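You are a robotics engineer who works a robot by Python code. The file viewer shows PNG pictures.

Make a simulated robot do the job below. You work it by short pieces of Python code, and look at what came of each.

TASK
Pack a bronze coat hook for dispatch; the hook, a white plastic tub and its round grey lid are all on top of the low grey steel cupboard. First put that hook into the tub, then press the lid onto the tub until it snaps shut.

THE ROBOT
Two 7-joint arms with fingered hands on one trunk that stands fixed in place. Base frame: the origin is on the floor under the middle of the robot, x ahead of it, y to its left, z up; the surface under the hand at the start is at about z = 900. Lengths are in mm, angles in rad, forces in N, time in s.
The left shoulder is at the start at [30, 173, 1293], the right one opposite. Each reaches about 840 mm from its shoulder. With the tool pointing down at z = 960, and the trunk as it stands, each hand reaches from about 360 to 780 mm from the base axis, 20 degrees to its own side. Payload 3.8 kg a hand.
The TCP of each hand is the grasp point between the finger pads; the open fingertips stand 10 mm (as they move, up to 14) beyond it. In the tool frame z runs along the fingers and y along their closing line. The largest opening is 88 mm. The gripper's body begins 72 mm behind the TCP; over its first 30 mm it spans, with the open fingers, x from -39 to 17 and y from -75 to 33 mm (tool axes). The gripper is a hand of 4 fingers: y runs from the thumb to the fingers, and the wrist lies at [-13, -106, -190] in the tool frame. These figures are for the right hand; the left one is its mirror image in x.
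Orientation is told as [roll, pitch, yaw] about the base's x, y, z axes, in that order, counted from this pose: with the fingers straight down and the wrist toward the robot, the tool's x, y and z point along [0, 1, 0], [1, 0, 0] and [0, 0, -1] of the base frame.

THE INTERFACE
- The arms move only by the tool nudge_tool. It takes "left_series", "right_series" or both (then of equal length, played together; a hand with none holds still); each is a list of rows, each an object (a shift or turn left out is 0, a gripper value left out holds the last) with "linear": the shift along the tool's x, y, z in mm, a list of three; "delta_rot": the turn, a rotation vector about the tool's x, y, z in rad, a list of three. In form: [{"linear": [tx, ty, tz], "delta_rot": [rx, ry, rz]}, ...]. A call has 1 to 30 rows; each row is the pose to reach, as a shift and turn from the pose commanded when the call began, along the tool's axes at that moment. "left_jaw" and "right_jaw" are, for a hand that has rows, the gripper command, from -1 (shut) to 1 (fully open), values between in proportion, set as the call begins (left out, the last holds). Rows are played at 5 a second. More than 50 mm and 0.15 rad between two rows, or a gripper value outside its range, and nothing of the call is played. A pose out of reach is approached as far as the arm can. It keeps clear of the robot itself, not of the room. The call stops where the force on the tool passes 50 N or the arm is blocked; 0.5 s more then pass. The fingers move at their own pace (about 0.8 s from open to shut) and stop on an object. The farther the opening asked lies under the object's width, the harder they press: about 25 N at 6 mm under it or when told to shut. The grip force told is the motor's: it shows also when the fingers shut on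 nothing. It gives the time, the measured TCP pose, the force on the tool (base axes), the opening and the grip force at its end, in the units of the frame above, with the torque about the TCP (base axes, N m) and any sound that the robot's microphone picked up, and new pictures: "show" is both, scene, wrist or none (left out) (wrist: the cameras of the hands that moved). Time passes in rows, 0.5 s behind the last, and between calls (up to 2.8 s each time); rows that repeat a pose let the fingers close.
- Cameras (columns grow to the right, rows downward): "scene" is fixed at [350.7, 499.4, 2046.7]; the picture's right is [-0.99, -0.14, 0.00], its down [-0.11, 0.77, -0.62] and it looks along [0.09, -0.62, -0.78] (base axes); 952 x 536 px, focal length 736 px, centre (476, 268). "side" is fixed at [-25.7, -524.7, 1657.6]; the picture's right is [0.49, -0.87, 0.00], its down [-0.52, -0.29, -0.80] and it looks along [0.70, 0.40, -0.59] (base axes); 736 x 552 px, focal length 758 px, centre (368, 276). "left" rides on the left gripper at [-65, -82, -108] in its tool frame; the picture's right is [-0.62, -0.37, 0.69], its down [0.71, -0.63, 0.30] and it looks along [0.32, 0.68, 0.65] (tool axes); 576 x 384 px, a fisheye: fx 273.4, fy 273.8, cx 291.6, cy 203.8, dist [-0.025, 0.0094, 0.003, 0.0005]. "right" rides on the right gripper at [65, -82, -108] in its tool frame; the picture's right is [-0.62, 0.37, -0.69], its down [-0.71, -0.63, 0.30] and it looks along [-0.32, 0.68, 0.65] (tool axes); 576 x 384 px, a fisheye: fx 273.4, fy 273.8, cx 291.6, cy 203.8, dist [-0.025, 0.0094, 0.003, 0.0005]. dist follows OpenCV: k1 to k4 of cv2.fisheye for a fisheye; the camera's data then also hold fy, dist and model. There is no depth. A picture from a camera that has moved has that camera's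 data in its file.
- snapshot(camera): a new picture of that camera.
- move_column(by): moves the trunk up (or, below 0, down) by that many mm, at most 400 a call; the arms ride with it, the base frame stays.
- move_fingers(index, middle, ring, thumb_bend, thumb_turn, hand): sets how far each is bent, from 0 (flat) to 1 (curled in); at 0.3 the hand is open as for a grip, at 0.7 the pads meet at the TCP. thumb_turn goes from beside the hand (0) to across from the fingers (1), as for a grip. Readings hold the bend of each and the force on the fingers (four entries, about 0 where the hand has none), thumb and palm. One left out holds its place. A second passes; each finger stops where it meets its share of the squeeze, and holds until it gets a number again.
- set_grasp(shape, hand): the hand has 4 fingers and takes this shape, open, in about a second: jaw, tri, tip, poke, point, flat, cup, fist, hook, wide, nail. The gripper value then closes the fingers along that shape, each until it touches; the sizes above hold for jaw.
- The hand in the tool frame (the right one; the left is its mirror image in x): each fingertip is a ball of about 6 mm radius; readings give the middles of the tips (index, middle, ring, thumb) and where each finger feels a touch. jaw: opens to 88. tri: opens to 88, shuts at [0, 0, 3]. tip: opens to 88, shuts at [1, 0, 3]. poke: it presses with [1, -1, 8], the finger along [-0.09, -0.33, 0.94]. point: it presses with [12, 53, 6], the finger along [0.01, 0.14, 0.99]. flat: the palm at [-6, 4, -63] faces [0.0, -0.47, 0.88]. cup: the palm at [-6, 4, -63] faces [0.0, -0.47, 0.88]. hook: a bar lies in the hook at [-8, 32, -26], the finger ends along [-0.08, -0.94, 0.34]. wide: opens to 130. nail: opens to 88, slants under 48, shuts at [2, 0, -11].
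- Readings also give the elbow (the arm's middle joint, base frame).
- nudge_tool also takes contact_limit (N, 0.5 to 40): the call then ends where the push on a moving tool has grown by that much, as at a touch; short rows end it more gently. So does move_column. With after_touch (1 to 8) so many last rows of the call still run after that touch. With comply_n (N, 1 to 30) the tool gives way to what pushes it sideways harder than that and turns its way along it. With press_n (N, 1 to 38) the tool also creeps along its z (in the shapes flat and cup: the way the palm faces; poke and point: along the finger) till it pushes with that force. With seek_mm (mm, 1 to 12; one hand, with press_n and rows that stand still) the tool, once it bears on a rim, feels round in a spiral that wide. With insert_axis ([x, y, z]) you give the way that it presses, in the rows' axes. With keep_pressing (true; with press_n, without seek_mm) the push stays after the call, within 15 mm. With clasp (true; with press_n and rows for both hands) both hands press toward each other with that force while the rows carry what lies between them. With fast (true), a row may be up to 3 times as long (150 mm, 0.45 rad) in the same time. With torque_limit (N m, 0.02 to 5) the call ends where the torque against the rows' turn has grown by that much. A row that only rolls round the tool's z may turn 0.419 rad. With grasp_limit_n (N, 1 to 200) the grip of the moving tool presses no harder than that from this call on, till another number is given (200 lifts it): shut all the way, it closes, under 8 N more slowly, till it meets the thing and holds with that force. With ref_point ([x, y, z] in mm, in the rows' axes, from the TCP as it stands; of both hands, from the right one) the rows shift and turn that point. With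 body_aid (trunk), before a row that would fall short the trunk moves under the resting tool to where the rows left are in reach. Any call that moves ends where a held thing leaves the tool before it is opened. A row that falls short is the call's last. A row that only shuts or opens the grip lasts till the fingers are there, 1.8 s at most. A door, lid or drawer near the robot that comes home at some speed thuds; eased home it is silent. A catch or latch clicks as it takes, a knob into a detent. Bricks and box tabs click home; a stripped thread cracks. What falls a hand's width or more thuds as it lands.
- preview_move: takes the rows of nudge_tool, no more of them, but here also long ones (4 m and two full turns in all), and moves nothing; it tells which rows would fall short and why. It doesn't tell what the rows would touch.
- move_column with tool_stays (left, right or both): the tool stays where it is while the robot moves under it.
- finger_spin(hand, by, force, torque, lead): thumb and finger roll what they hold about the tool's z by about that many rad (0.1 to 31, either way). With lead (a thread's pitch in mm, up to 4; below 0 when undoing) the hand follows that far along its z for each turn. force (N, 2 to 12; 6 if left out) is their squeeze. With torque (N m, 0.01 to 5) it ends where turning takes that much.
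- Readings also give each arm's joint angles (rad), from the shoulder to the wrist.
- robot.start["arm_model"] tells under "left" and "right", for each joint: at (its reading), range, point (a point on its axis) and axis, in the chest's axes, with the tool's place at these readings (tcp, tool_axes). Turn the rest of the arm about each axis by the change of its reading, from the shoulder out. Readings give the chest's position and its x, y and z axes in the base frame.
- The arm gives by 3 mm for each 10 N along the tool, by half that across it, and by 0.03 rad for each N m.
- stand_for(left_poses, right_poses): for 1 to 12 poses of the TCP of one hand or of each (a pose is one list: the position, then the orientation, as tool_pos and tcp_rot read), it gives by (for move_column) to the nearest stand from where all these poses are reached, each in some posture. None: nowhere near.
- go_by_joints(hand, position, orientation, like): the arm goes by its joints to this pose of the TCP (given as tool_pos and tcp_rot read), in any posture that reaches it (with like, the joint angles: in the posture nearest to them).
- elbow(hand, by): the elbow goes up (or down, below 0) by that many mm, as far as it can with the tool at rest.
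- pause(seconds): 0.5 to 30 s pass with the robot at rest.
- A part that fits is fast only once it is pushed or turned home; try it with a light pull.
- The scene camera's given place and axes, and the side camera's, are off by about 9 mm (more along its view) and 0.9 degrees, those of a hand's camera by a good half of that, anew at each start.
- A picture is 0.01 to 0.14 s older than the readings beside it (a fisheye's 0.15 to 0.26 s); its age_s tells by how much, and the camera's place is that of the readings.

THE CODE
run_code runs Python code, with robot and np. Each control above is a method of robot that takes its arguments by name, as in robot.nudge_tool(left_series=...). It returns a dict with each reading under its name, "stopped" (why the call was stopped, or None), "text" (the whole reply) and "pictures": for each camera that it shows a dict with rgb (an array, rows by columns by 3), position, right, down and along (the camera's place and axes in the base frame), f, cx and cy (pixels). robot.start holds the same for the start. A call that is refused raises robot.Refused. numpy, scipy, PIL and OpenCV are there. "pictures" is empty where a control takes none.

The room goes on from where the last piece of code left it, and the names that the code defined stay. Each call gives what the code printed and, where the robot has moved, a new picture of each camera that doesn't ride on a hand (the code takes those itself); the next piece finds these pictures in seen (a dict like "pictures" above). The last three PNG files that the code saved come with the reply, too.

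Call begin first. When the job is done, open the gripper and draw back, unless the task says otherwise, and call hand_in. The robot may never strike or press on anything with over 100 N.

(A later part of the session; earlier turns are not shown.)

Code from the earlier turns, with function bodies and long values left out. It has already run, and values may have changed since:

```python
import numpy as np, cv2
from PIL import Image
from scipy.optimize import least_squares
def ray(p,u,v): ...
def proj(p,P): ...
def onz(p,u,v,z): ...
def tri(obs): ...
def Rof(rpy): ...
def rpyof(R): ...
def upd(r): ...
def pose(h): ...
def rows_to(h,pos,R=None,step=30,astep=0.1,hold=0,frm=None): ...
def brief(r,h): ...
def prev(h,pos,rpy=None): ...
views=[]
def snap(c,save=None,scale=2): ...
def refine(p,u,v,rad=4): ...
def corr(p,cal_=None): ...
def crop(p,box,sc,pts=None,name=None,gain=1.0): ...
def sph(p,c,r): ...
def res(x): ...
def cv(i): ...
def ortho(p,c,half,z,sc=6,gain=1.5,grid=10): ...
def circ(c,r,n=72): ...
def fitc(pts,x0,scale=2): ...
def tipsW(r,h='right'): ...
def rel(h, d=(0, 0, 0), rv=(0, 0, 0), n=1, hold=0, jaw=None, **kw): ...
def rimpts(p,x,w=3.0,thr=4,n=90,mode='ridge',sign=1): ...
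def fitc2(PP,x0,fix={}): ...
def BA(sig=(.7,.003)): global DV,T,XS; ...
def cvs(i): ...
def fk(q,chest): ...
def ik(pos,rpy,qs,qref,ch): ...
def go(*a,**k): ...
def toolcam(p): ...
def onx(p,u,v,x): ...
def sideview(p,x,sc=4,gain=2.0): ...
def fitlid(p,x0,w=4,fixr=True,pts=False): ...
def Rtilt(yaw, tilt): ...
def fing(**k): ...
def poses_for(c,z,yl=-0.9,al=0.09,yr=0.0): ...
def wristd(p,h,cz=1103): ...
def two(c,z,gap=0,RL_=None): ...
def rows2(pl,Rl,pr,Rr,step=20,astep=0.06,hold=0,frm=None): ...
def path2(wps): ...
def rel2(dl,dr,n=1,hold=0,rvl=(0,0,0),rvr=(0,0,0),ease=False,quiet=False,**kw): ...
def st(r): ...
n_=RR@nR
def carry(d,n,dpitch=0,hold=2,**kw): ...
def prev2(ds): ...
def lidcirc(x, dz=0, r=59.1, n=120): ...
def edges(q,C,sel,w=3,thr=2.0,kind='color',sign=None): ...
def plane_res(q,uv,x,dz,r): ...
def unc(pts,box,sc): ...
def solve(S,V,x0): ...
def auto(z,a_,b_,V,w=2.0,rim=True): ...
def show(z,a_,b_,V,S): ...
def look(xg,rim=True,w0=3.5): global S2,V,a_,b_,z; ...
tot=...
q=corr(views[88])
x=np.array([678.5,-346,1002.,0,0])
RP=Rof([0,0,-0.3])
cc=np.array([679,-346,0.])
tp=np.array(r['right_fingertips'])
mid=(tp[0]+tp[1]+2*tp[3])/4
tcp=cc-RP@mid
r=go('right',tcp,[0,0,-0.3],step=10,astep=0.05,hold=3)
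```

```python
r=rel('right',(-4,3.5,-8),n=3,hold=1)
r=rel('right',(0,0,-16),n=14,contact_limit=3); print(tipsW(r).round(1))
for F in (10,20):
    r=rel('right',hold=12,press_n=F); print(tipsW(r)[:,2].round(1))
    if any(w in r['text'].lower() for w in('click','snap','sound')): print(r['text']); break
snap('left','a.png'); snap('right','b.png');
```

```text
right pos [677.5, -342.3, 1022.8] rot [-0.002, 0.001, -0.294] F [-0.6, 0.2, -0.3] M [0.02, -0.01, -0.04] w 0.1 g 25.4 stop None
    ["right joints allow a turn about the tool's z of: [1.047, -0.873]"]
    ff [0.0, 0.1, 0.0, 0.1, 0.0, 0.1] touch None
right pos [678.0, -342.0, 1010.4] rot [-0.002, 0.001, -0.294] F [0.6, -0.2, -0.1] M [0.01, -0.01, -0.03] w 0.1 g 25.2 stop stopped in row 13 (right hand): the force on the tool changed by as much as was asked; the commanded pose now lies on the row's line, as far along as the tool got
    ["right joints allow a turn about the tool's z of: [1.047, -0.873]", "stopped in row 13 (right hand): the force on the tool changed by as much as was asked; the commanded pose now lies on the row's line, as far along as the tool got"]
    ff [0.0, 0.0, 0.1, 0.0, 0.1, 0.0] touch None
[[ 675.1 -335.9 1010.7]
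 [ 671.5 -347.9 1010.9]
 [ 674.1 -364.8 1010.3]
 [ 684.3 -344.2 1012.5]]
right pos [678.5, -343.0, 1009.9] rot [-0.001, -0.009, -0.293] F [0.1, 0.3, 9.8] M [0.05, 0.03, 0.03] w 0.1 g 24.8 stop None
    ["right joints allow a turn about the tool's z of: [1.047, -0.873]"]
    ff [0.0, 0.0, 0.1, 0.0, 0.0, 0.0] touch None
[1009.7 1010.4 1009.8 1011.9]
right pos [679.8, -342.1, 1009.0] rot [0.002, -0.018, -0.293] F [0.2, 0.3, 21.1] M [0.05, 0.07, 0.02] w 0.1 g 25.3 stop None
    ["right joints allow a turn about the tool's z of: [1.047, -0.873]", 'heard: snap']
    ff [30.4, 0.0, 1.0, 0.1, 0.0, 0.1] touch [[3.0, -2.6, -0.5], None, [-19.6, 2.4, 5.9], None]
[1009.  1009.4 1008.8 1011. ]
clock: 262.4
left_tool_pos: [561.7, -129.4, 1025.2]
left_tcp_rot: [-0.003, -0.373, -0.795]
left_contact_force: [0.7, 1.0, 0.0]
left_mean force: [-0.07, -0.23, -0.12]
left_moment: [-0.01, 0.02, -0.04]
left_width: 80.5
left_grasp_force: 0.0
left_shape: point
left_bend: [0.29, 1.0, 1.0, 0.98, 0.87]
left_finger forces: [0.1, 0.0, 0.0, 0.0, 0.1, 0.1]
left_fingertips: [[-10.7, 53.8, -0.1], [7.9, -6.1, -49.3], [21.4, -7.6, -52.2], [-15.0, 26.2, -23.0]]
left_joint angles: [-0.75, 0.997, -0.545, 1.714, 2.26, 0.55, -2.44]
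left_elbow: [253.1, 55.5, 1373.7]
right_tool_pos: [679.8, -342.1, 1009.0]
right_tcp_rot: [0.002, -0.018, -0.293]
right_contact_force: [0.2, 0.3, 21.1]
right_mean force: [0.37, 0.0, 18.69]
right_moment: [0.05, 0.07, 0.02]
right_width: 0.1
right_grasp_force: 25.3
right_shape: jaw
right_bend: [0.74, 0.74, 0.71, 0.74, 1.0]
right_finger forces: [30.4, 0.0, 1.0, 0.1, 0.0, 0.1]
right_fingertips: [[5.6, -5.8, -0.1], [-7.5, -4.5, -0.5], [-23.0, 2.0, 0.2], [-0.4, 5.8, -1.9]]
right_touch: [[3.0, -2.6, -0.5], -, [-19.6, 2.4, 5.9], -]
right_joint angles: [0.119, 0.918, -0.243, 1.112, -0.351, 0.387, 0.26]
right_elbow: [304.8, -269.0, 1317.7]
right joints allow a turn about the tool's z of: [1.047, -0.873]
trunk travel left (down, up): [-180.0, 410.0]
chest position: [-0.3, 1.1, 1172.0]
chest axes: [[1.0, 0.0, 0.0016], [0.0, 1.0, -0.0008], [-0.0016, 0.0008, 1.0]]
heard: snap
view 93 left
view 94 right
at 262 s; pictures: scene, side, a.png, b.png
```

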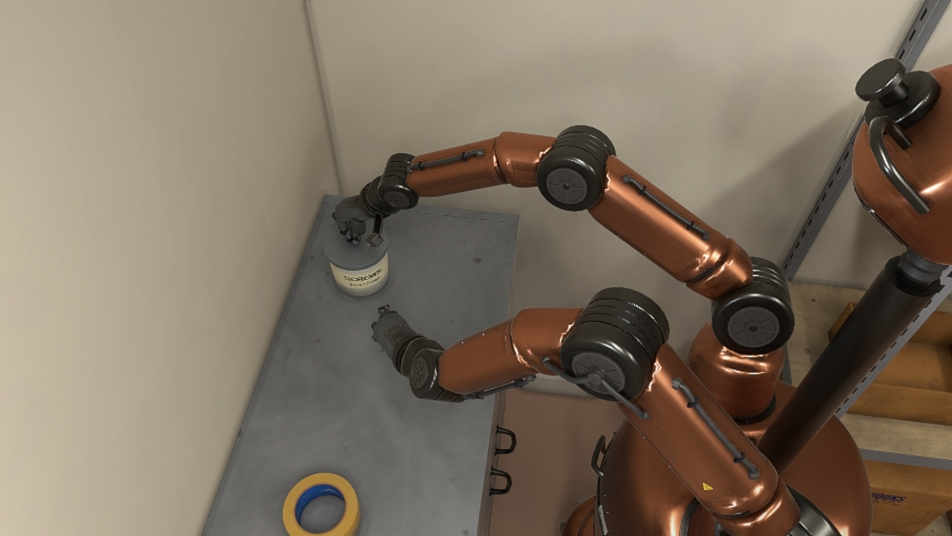

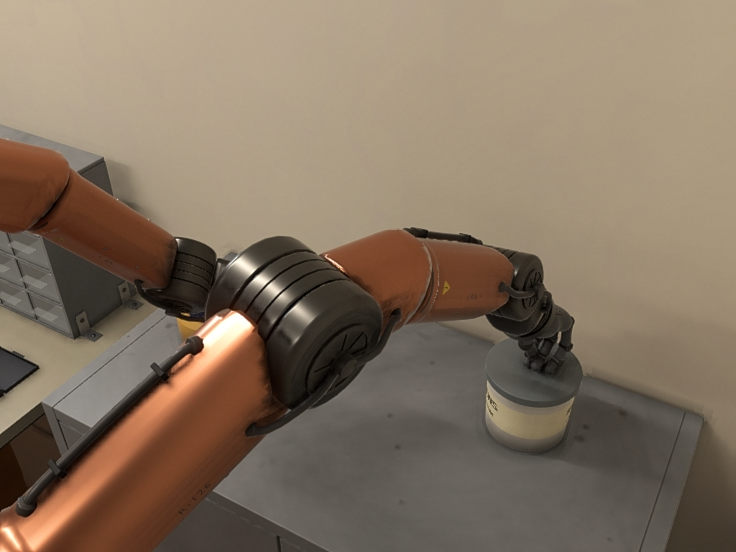

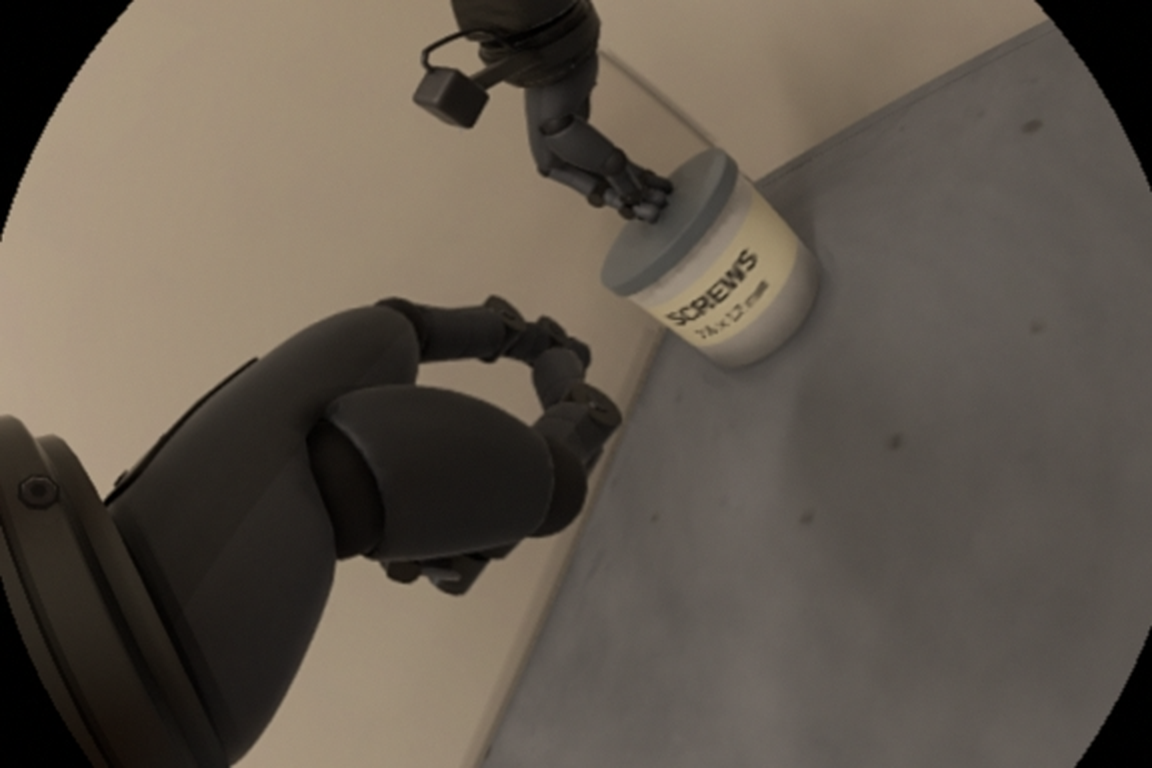

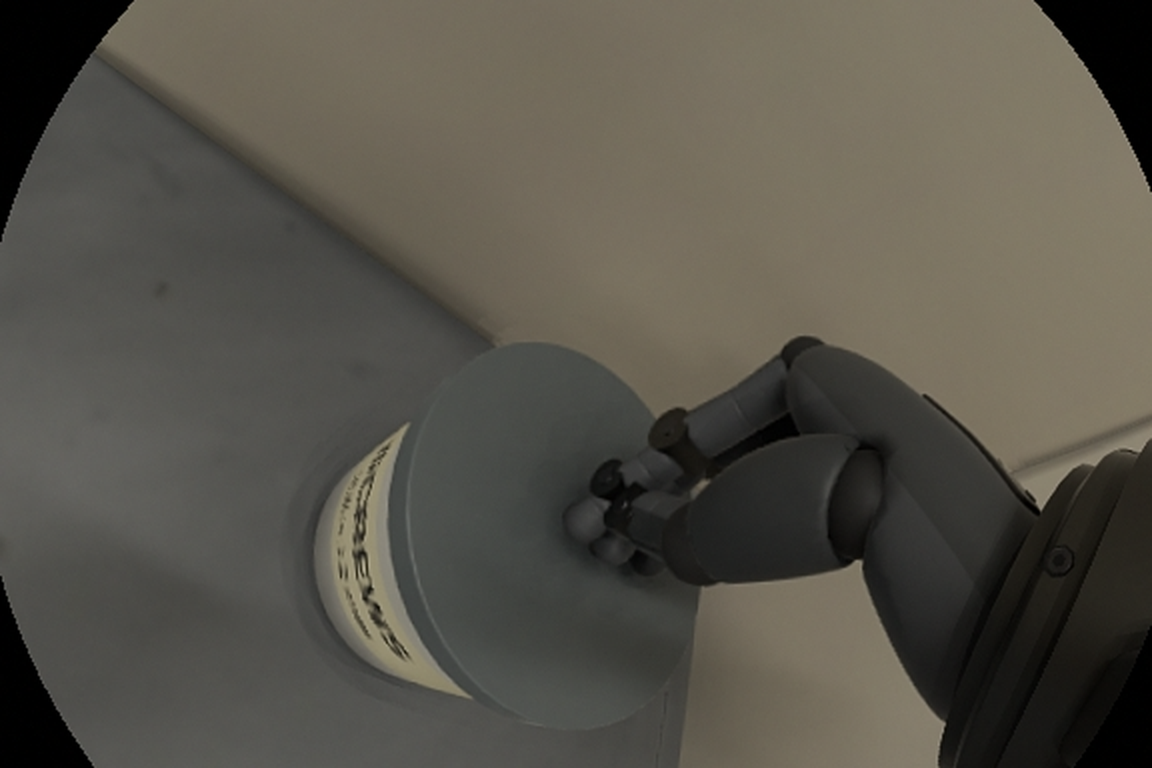

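```python
r=rel('right',(0,0,15),n=6,hold=1)
r=rel('right',(-20,5,45),n=5,hold=2)
snap('left'); iL=len(views)-1
r=go('right',[560,-330,1120],[0,0,-0.1],step=20,hold=2,jaw=1)
r=go('left',[480,80,1130],rpyof(Rtilt(-0.6,-0.2)),step=20,astep=0.05)
r=upd(robot.set_grasp(shape='jaw',hand='left')); r=rel('left',hold=3,jaw=1)
r=upd(robot.pause(seconds=2)); print([l for l in r['text'].split('\n') if 'heard' in l],r['left_width'],r['right_width'])
snap('right'); snap('scene'); snap('side'); n=len(views)
Vs=[corr(views[n-3]),cvs(n-2),cvs(n-1)]; x=np.array([678,-345.5,1002.,0,0])
for w in (3,2):
    U=[edges(q,lidcirc(x),np.ones(120,bool),w) for q in Vs]
    x=least_squares(lambda c:np.concatenate([plane_res(q,u,c,0,59.1) for q,u in zip(Vs,U)]),x,loss='cauchy',f_scale=.5,x_scale=[1,1,1,.01,.01]).x
print('lid',x.round(3),'tape',onz(cvs(n-1),214,305,950).round())
a=crop(views[iL],(280,55,430,205),4,None,None,1.6); b=crop(views[n-1],(460,320,610,470),4,None,None,1.5)
Image.fromarray(np.hstack([a,b])).save('a.png'); crop(views[n-3],(0,0,576,384),2,None,'b.png',1.4);
```

```text
right pos [678.1, -342.3, 1010.2] rot [0.0, -0.003, -0.293] F [0.4, -0.7, 2.4] M [0.04, 0.0, 0.04] w 0.1 g 25.0 stop None
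    ["right joints allow a turn about the tool's z of: [1.047, -0.873]"]
    ff [0.1, 0.1, 0.0, 0.1, 0.0, 0.1] touch None
right pos [658.8, -338.2, 1055.1] rot [-0.002, -0.001, -0.293] F [0.0, 0.1, -1.1] M [-0.01, 0.01, 0.03] w 0.1 g 24.9 stop None
    ["right joints allow a turn about the tool's z of: [1.222, -1.047]"]
    ff [0.0, 0.0, 0.1, 0.0, 0.0, 0.1] touch None
view 95 left
right pos [558.2, -330.2, 1119.4] rot [0.001, 0.002, -0.108] F [0.6, 0.0, -0.3] M [0.02, 0.01, 0.02] w 85.4 g 0.1 stop None
    ["right joints allow a turn about the tool's z of: [2.269, -1.745]"]
left pos [481.1, 79.2, 1128.3] rot [-0.005, -0.198, -0.599] F [-0.3, -0.1, -0.3] M [0.0, 0.03, 0.0] w 80.5 g 0.0 stop None
    ["left joints allow a turn about the tool's z of: [3.316, -6.283]"]
left pos [481.1, 79.4, 1128.1] rot [-0.004, -0.198, -0.599] F [-0.8, 0.1, -0.4] M [0.0, 0.0, 0.0] w 82.6 g 0.1 stop None
    ["left joints allow a turn about the tool's z of: [3.316, -6.283]"]
    ff [0.0, 0.0, 0.0, 0.0, 0.0, 0.0] touch None
[] 82.6 85.4
view 96 right
view 97 scene
view 98 side
lid [ 674.714 -344.23  1003.44     0.002   -0.009] tape [626. 130. 950.]
at 274 s; pictures: scene, side, a.png, b.png
```

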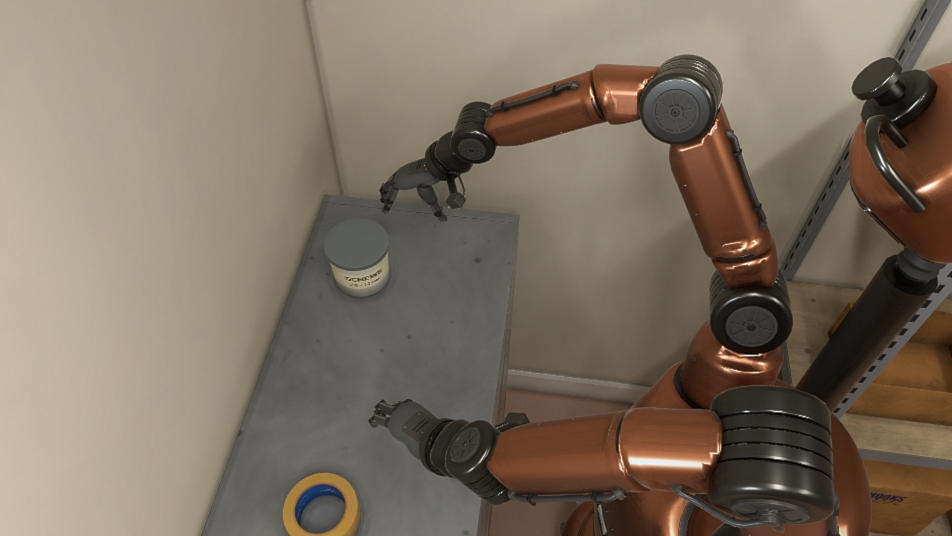

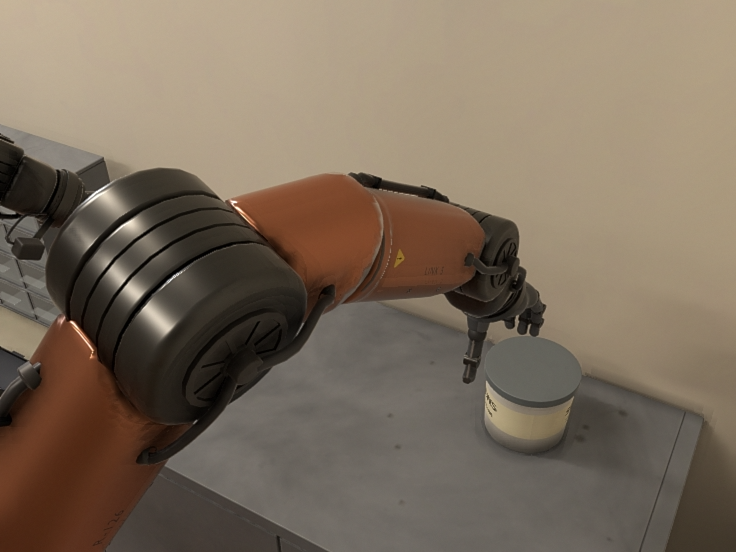

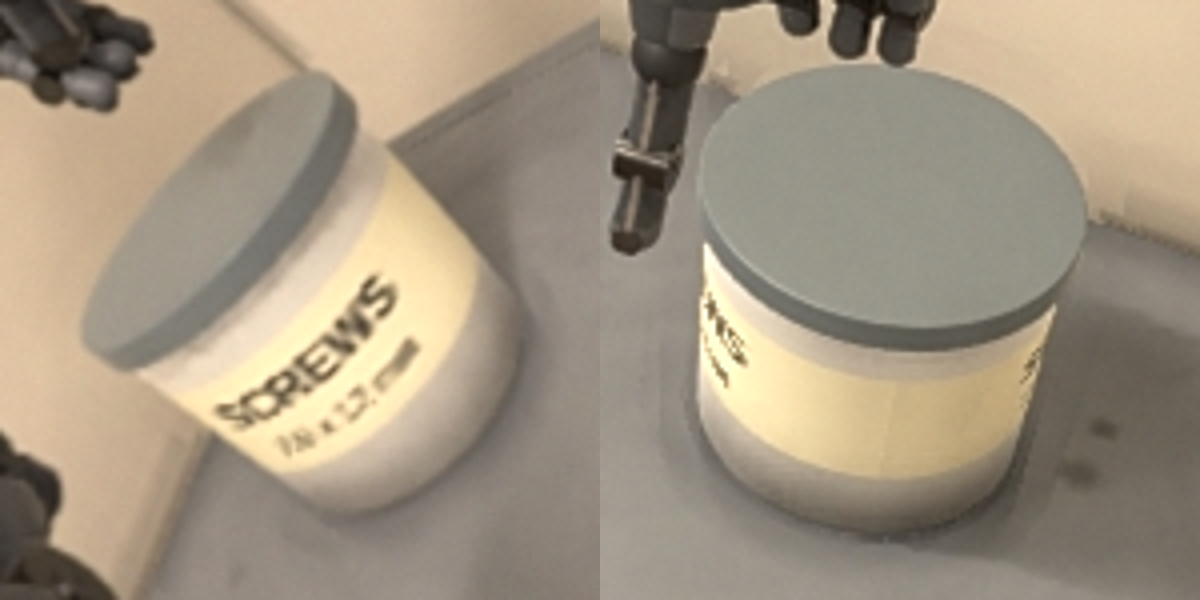

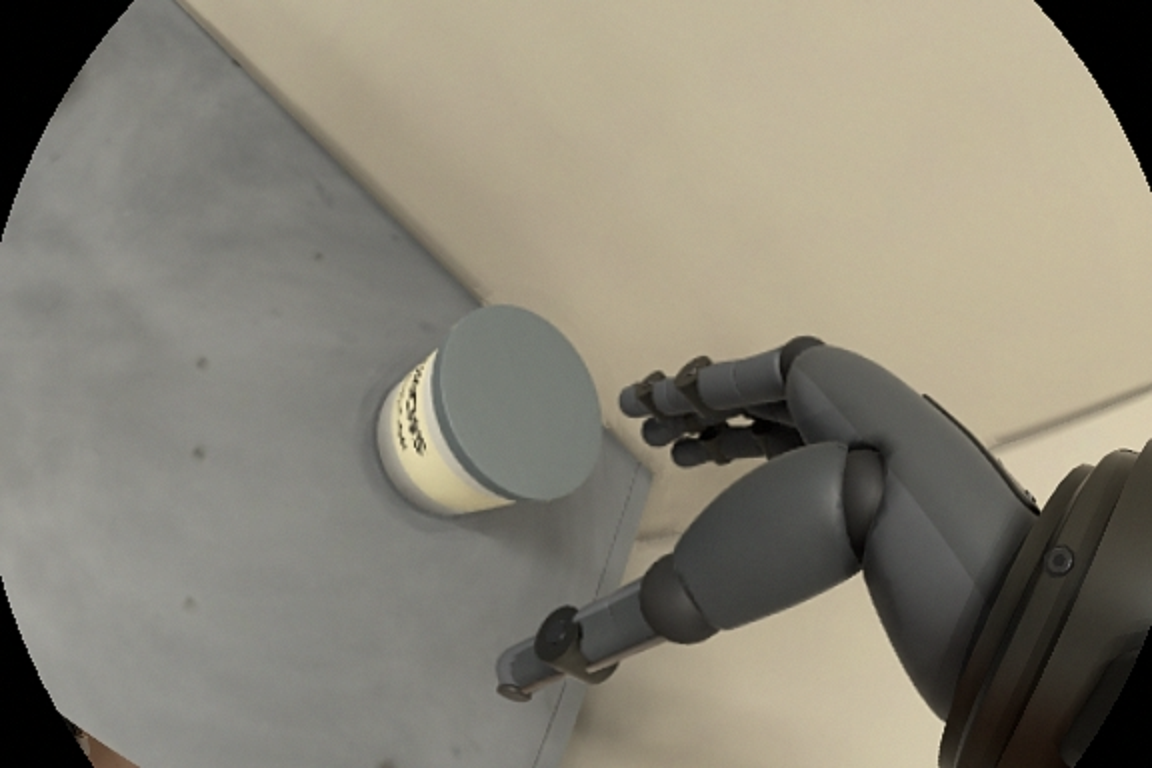

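Request:
hand_in()

```text
Handed in.
```

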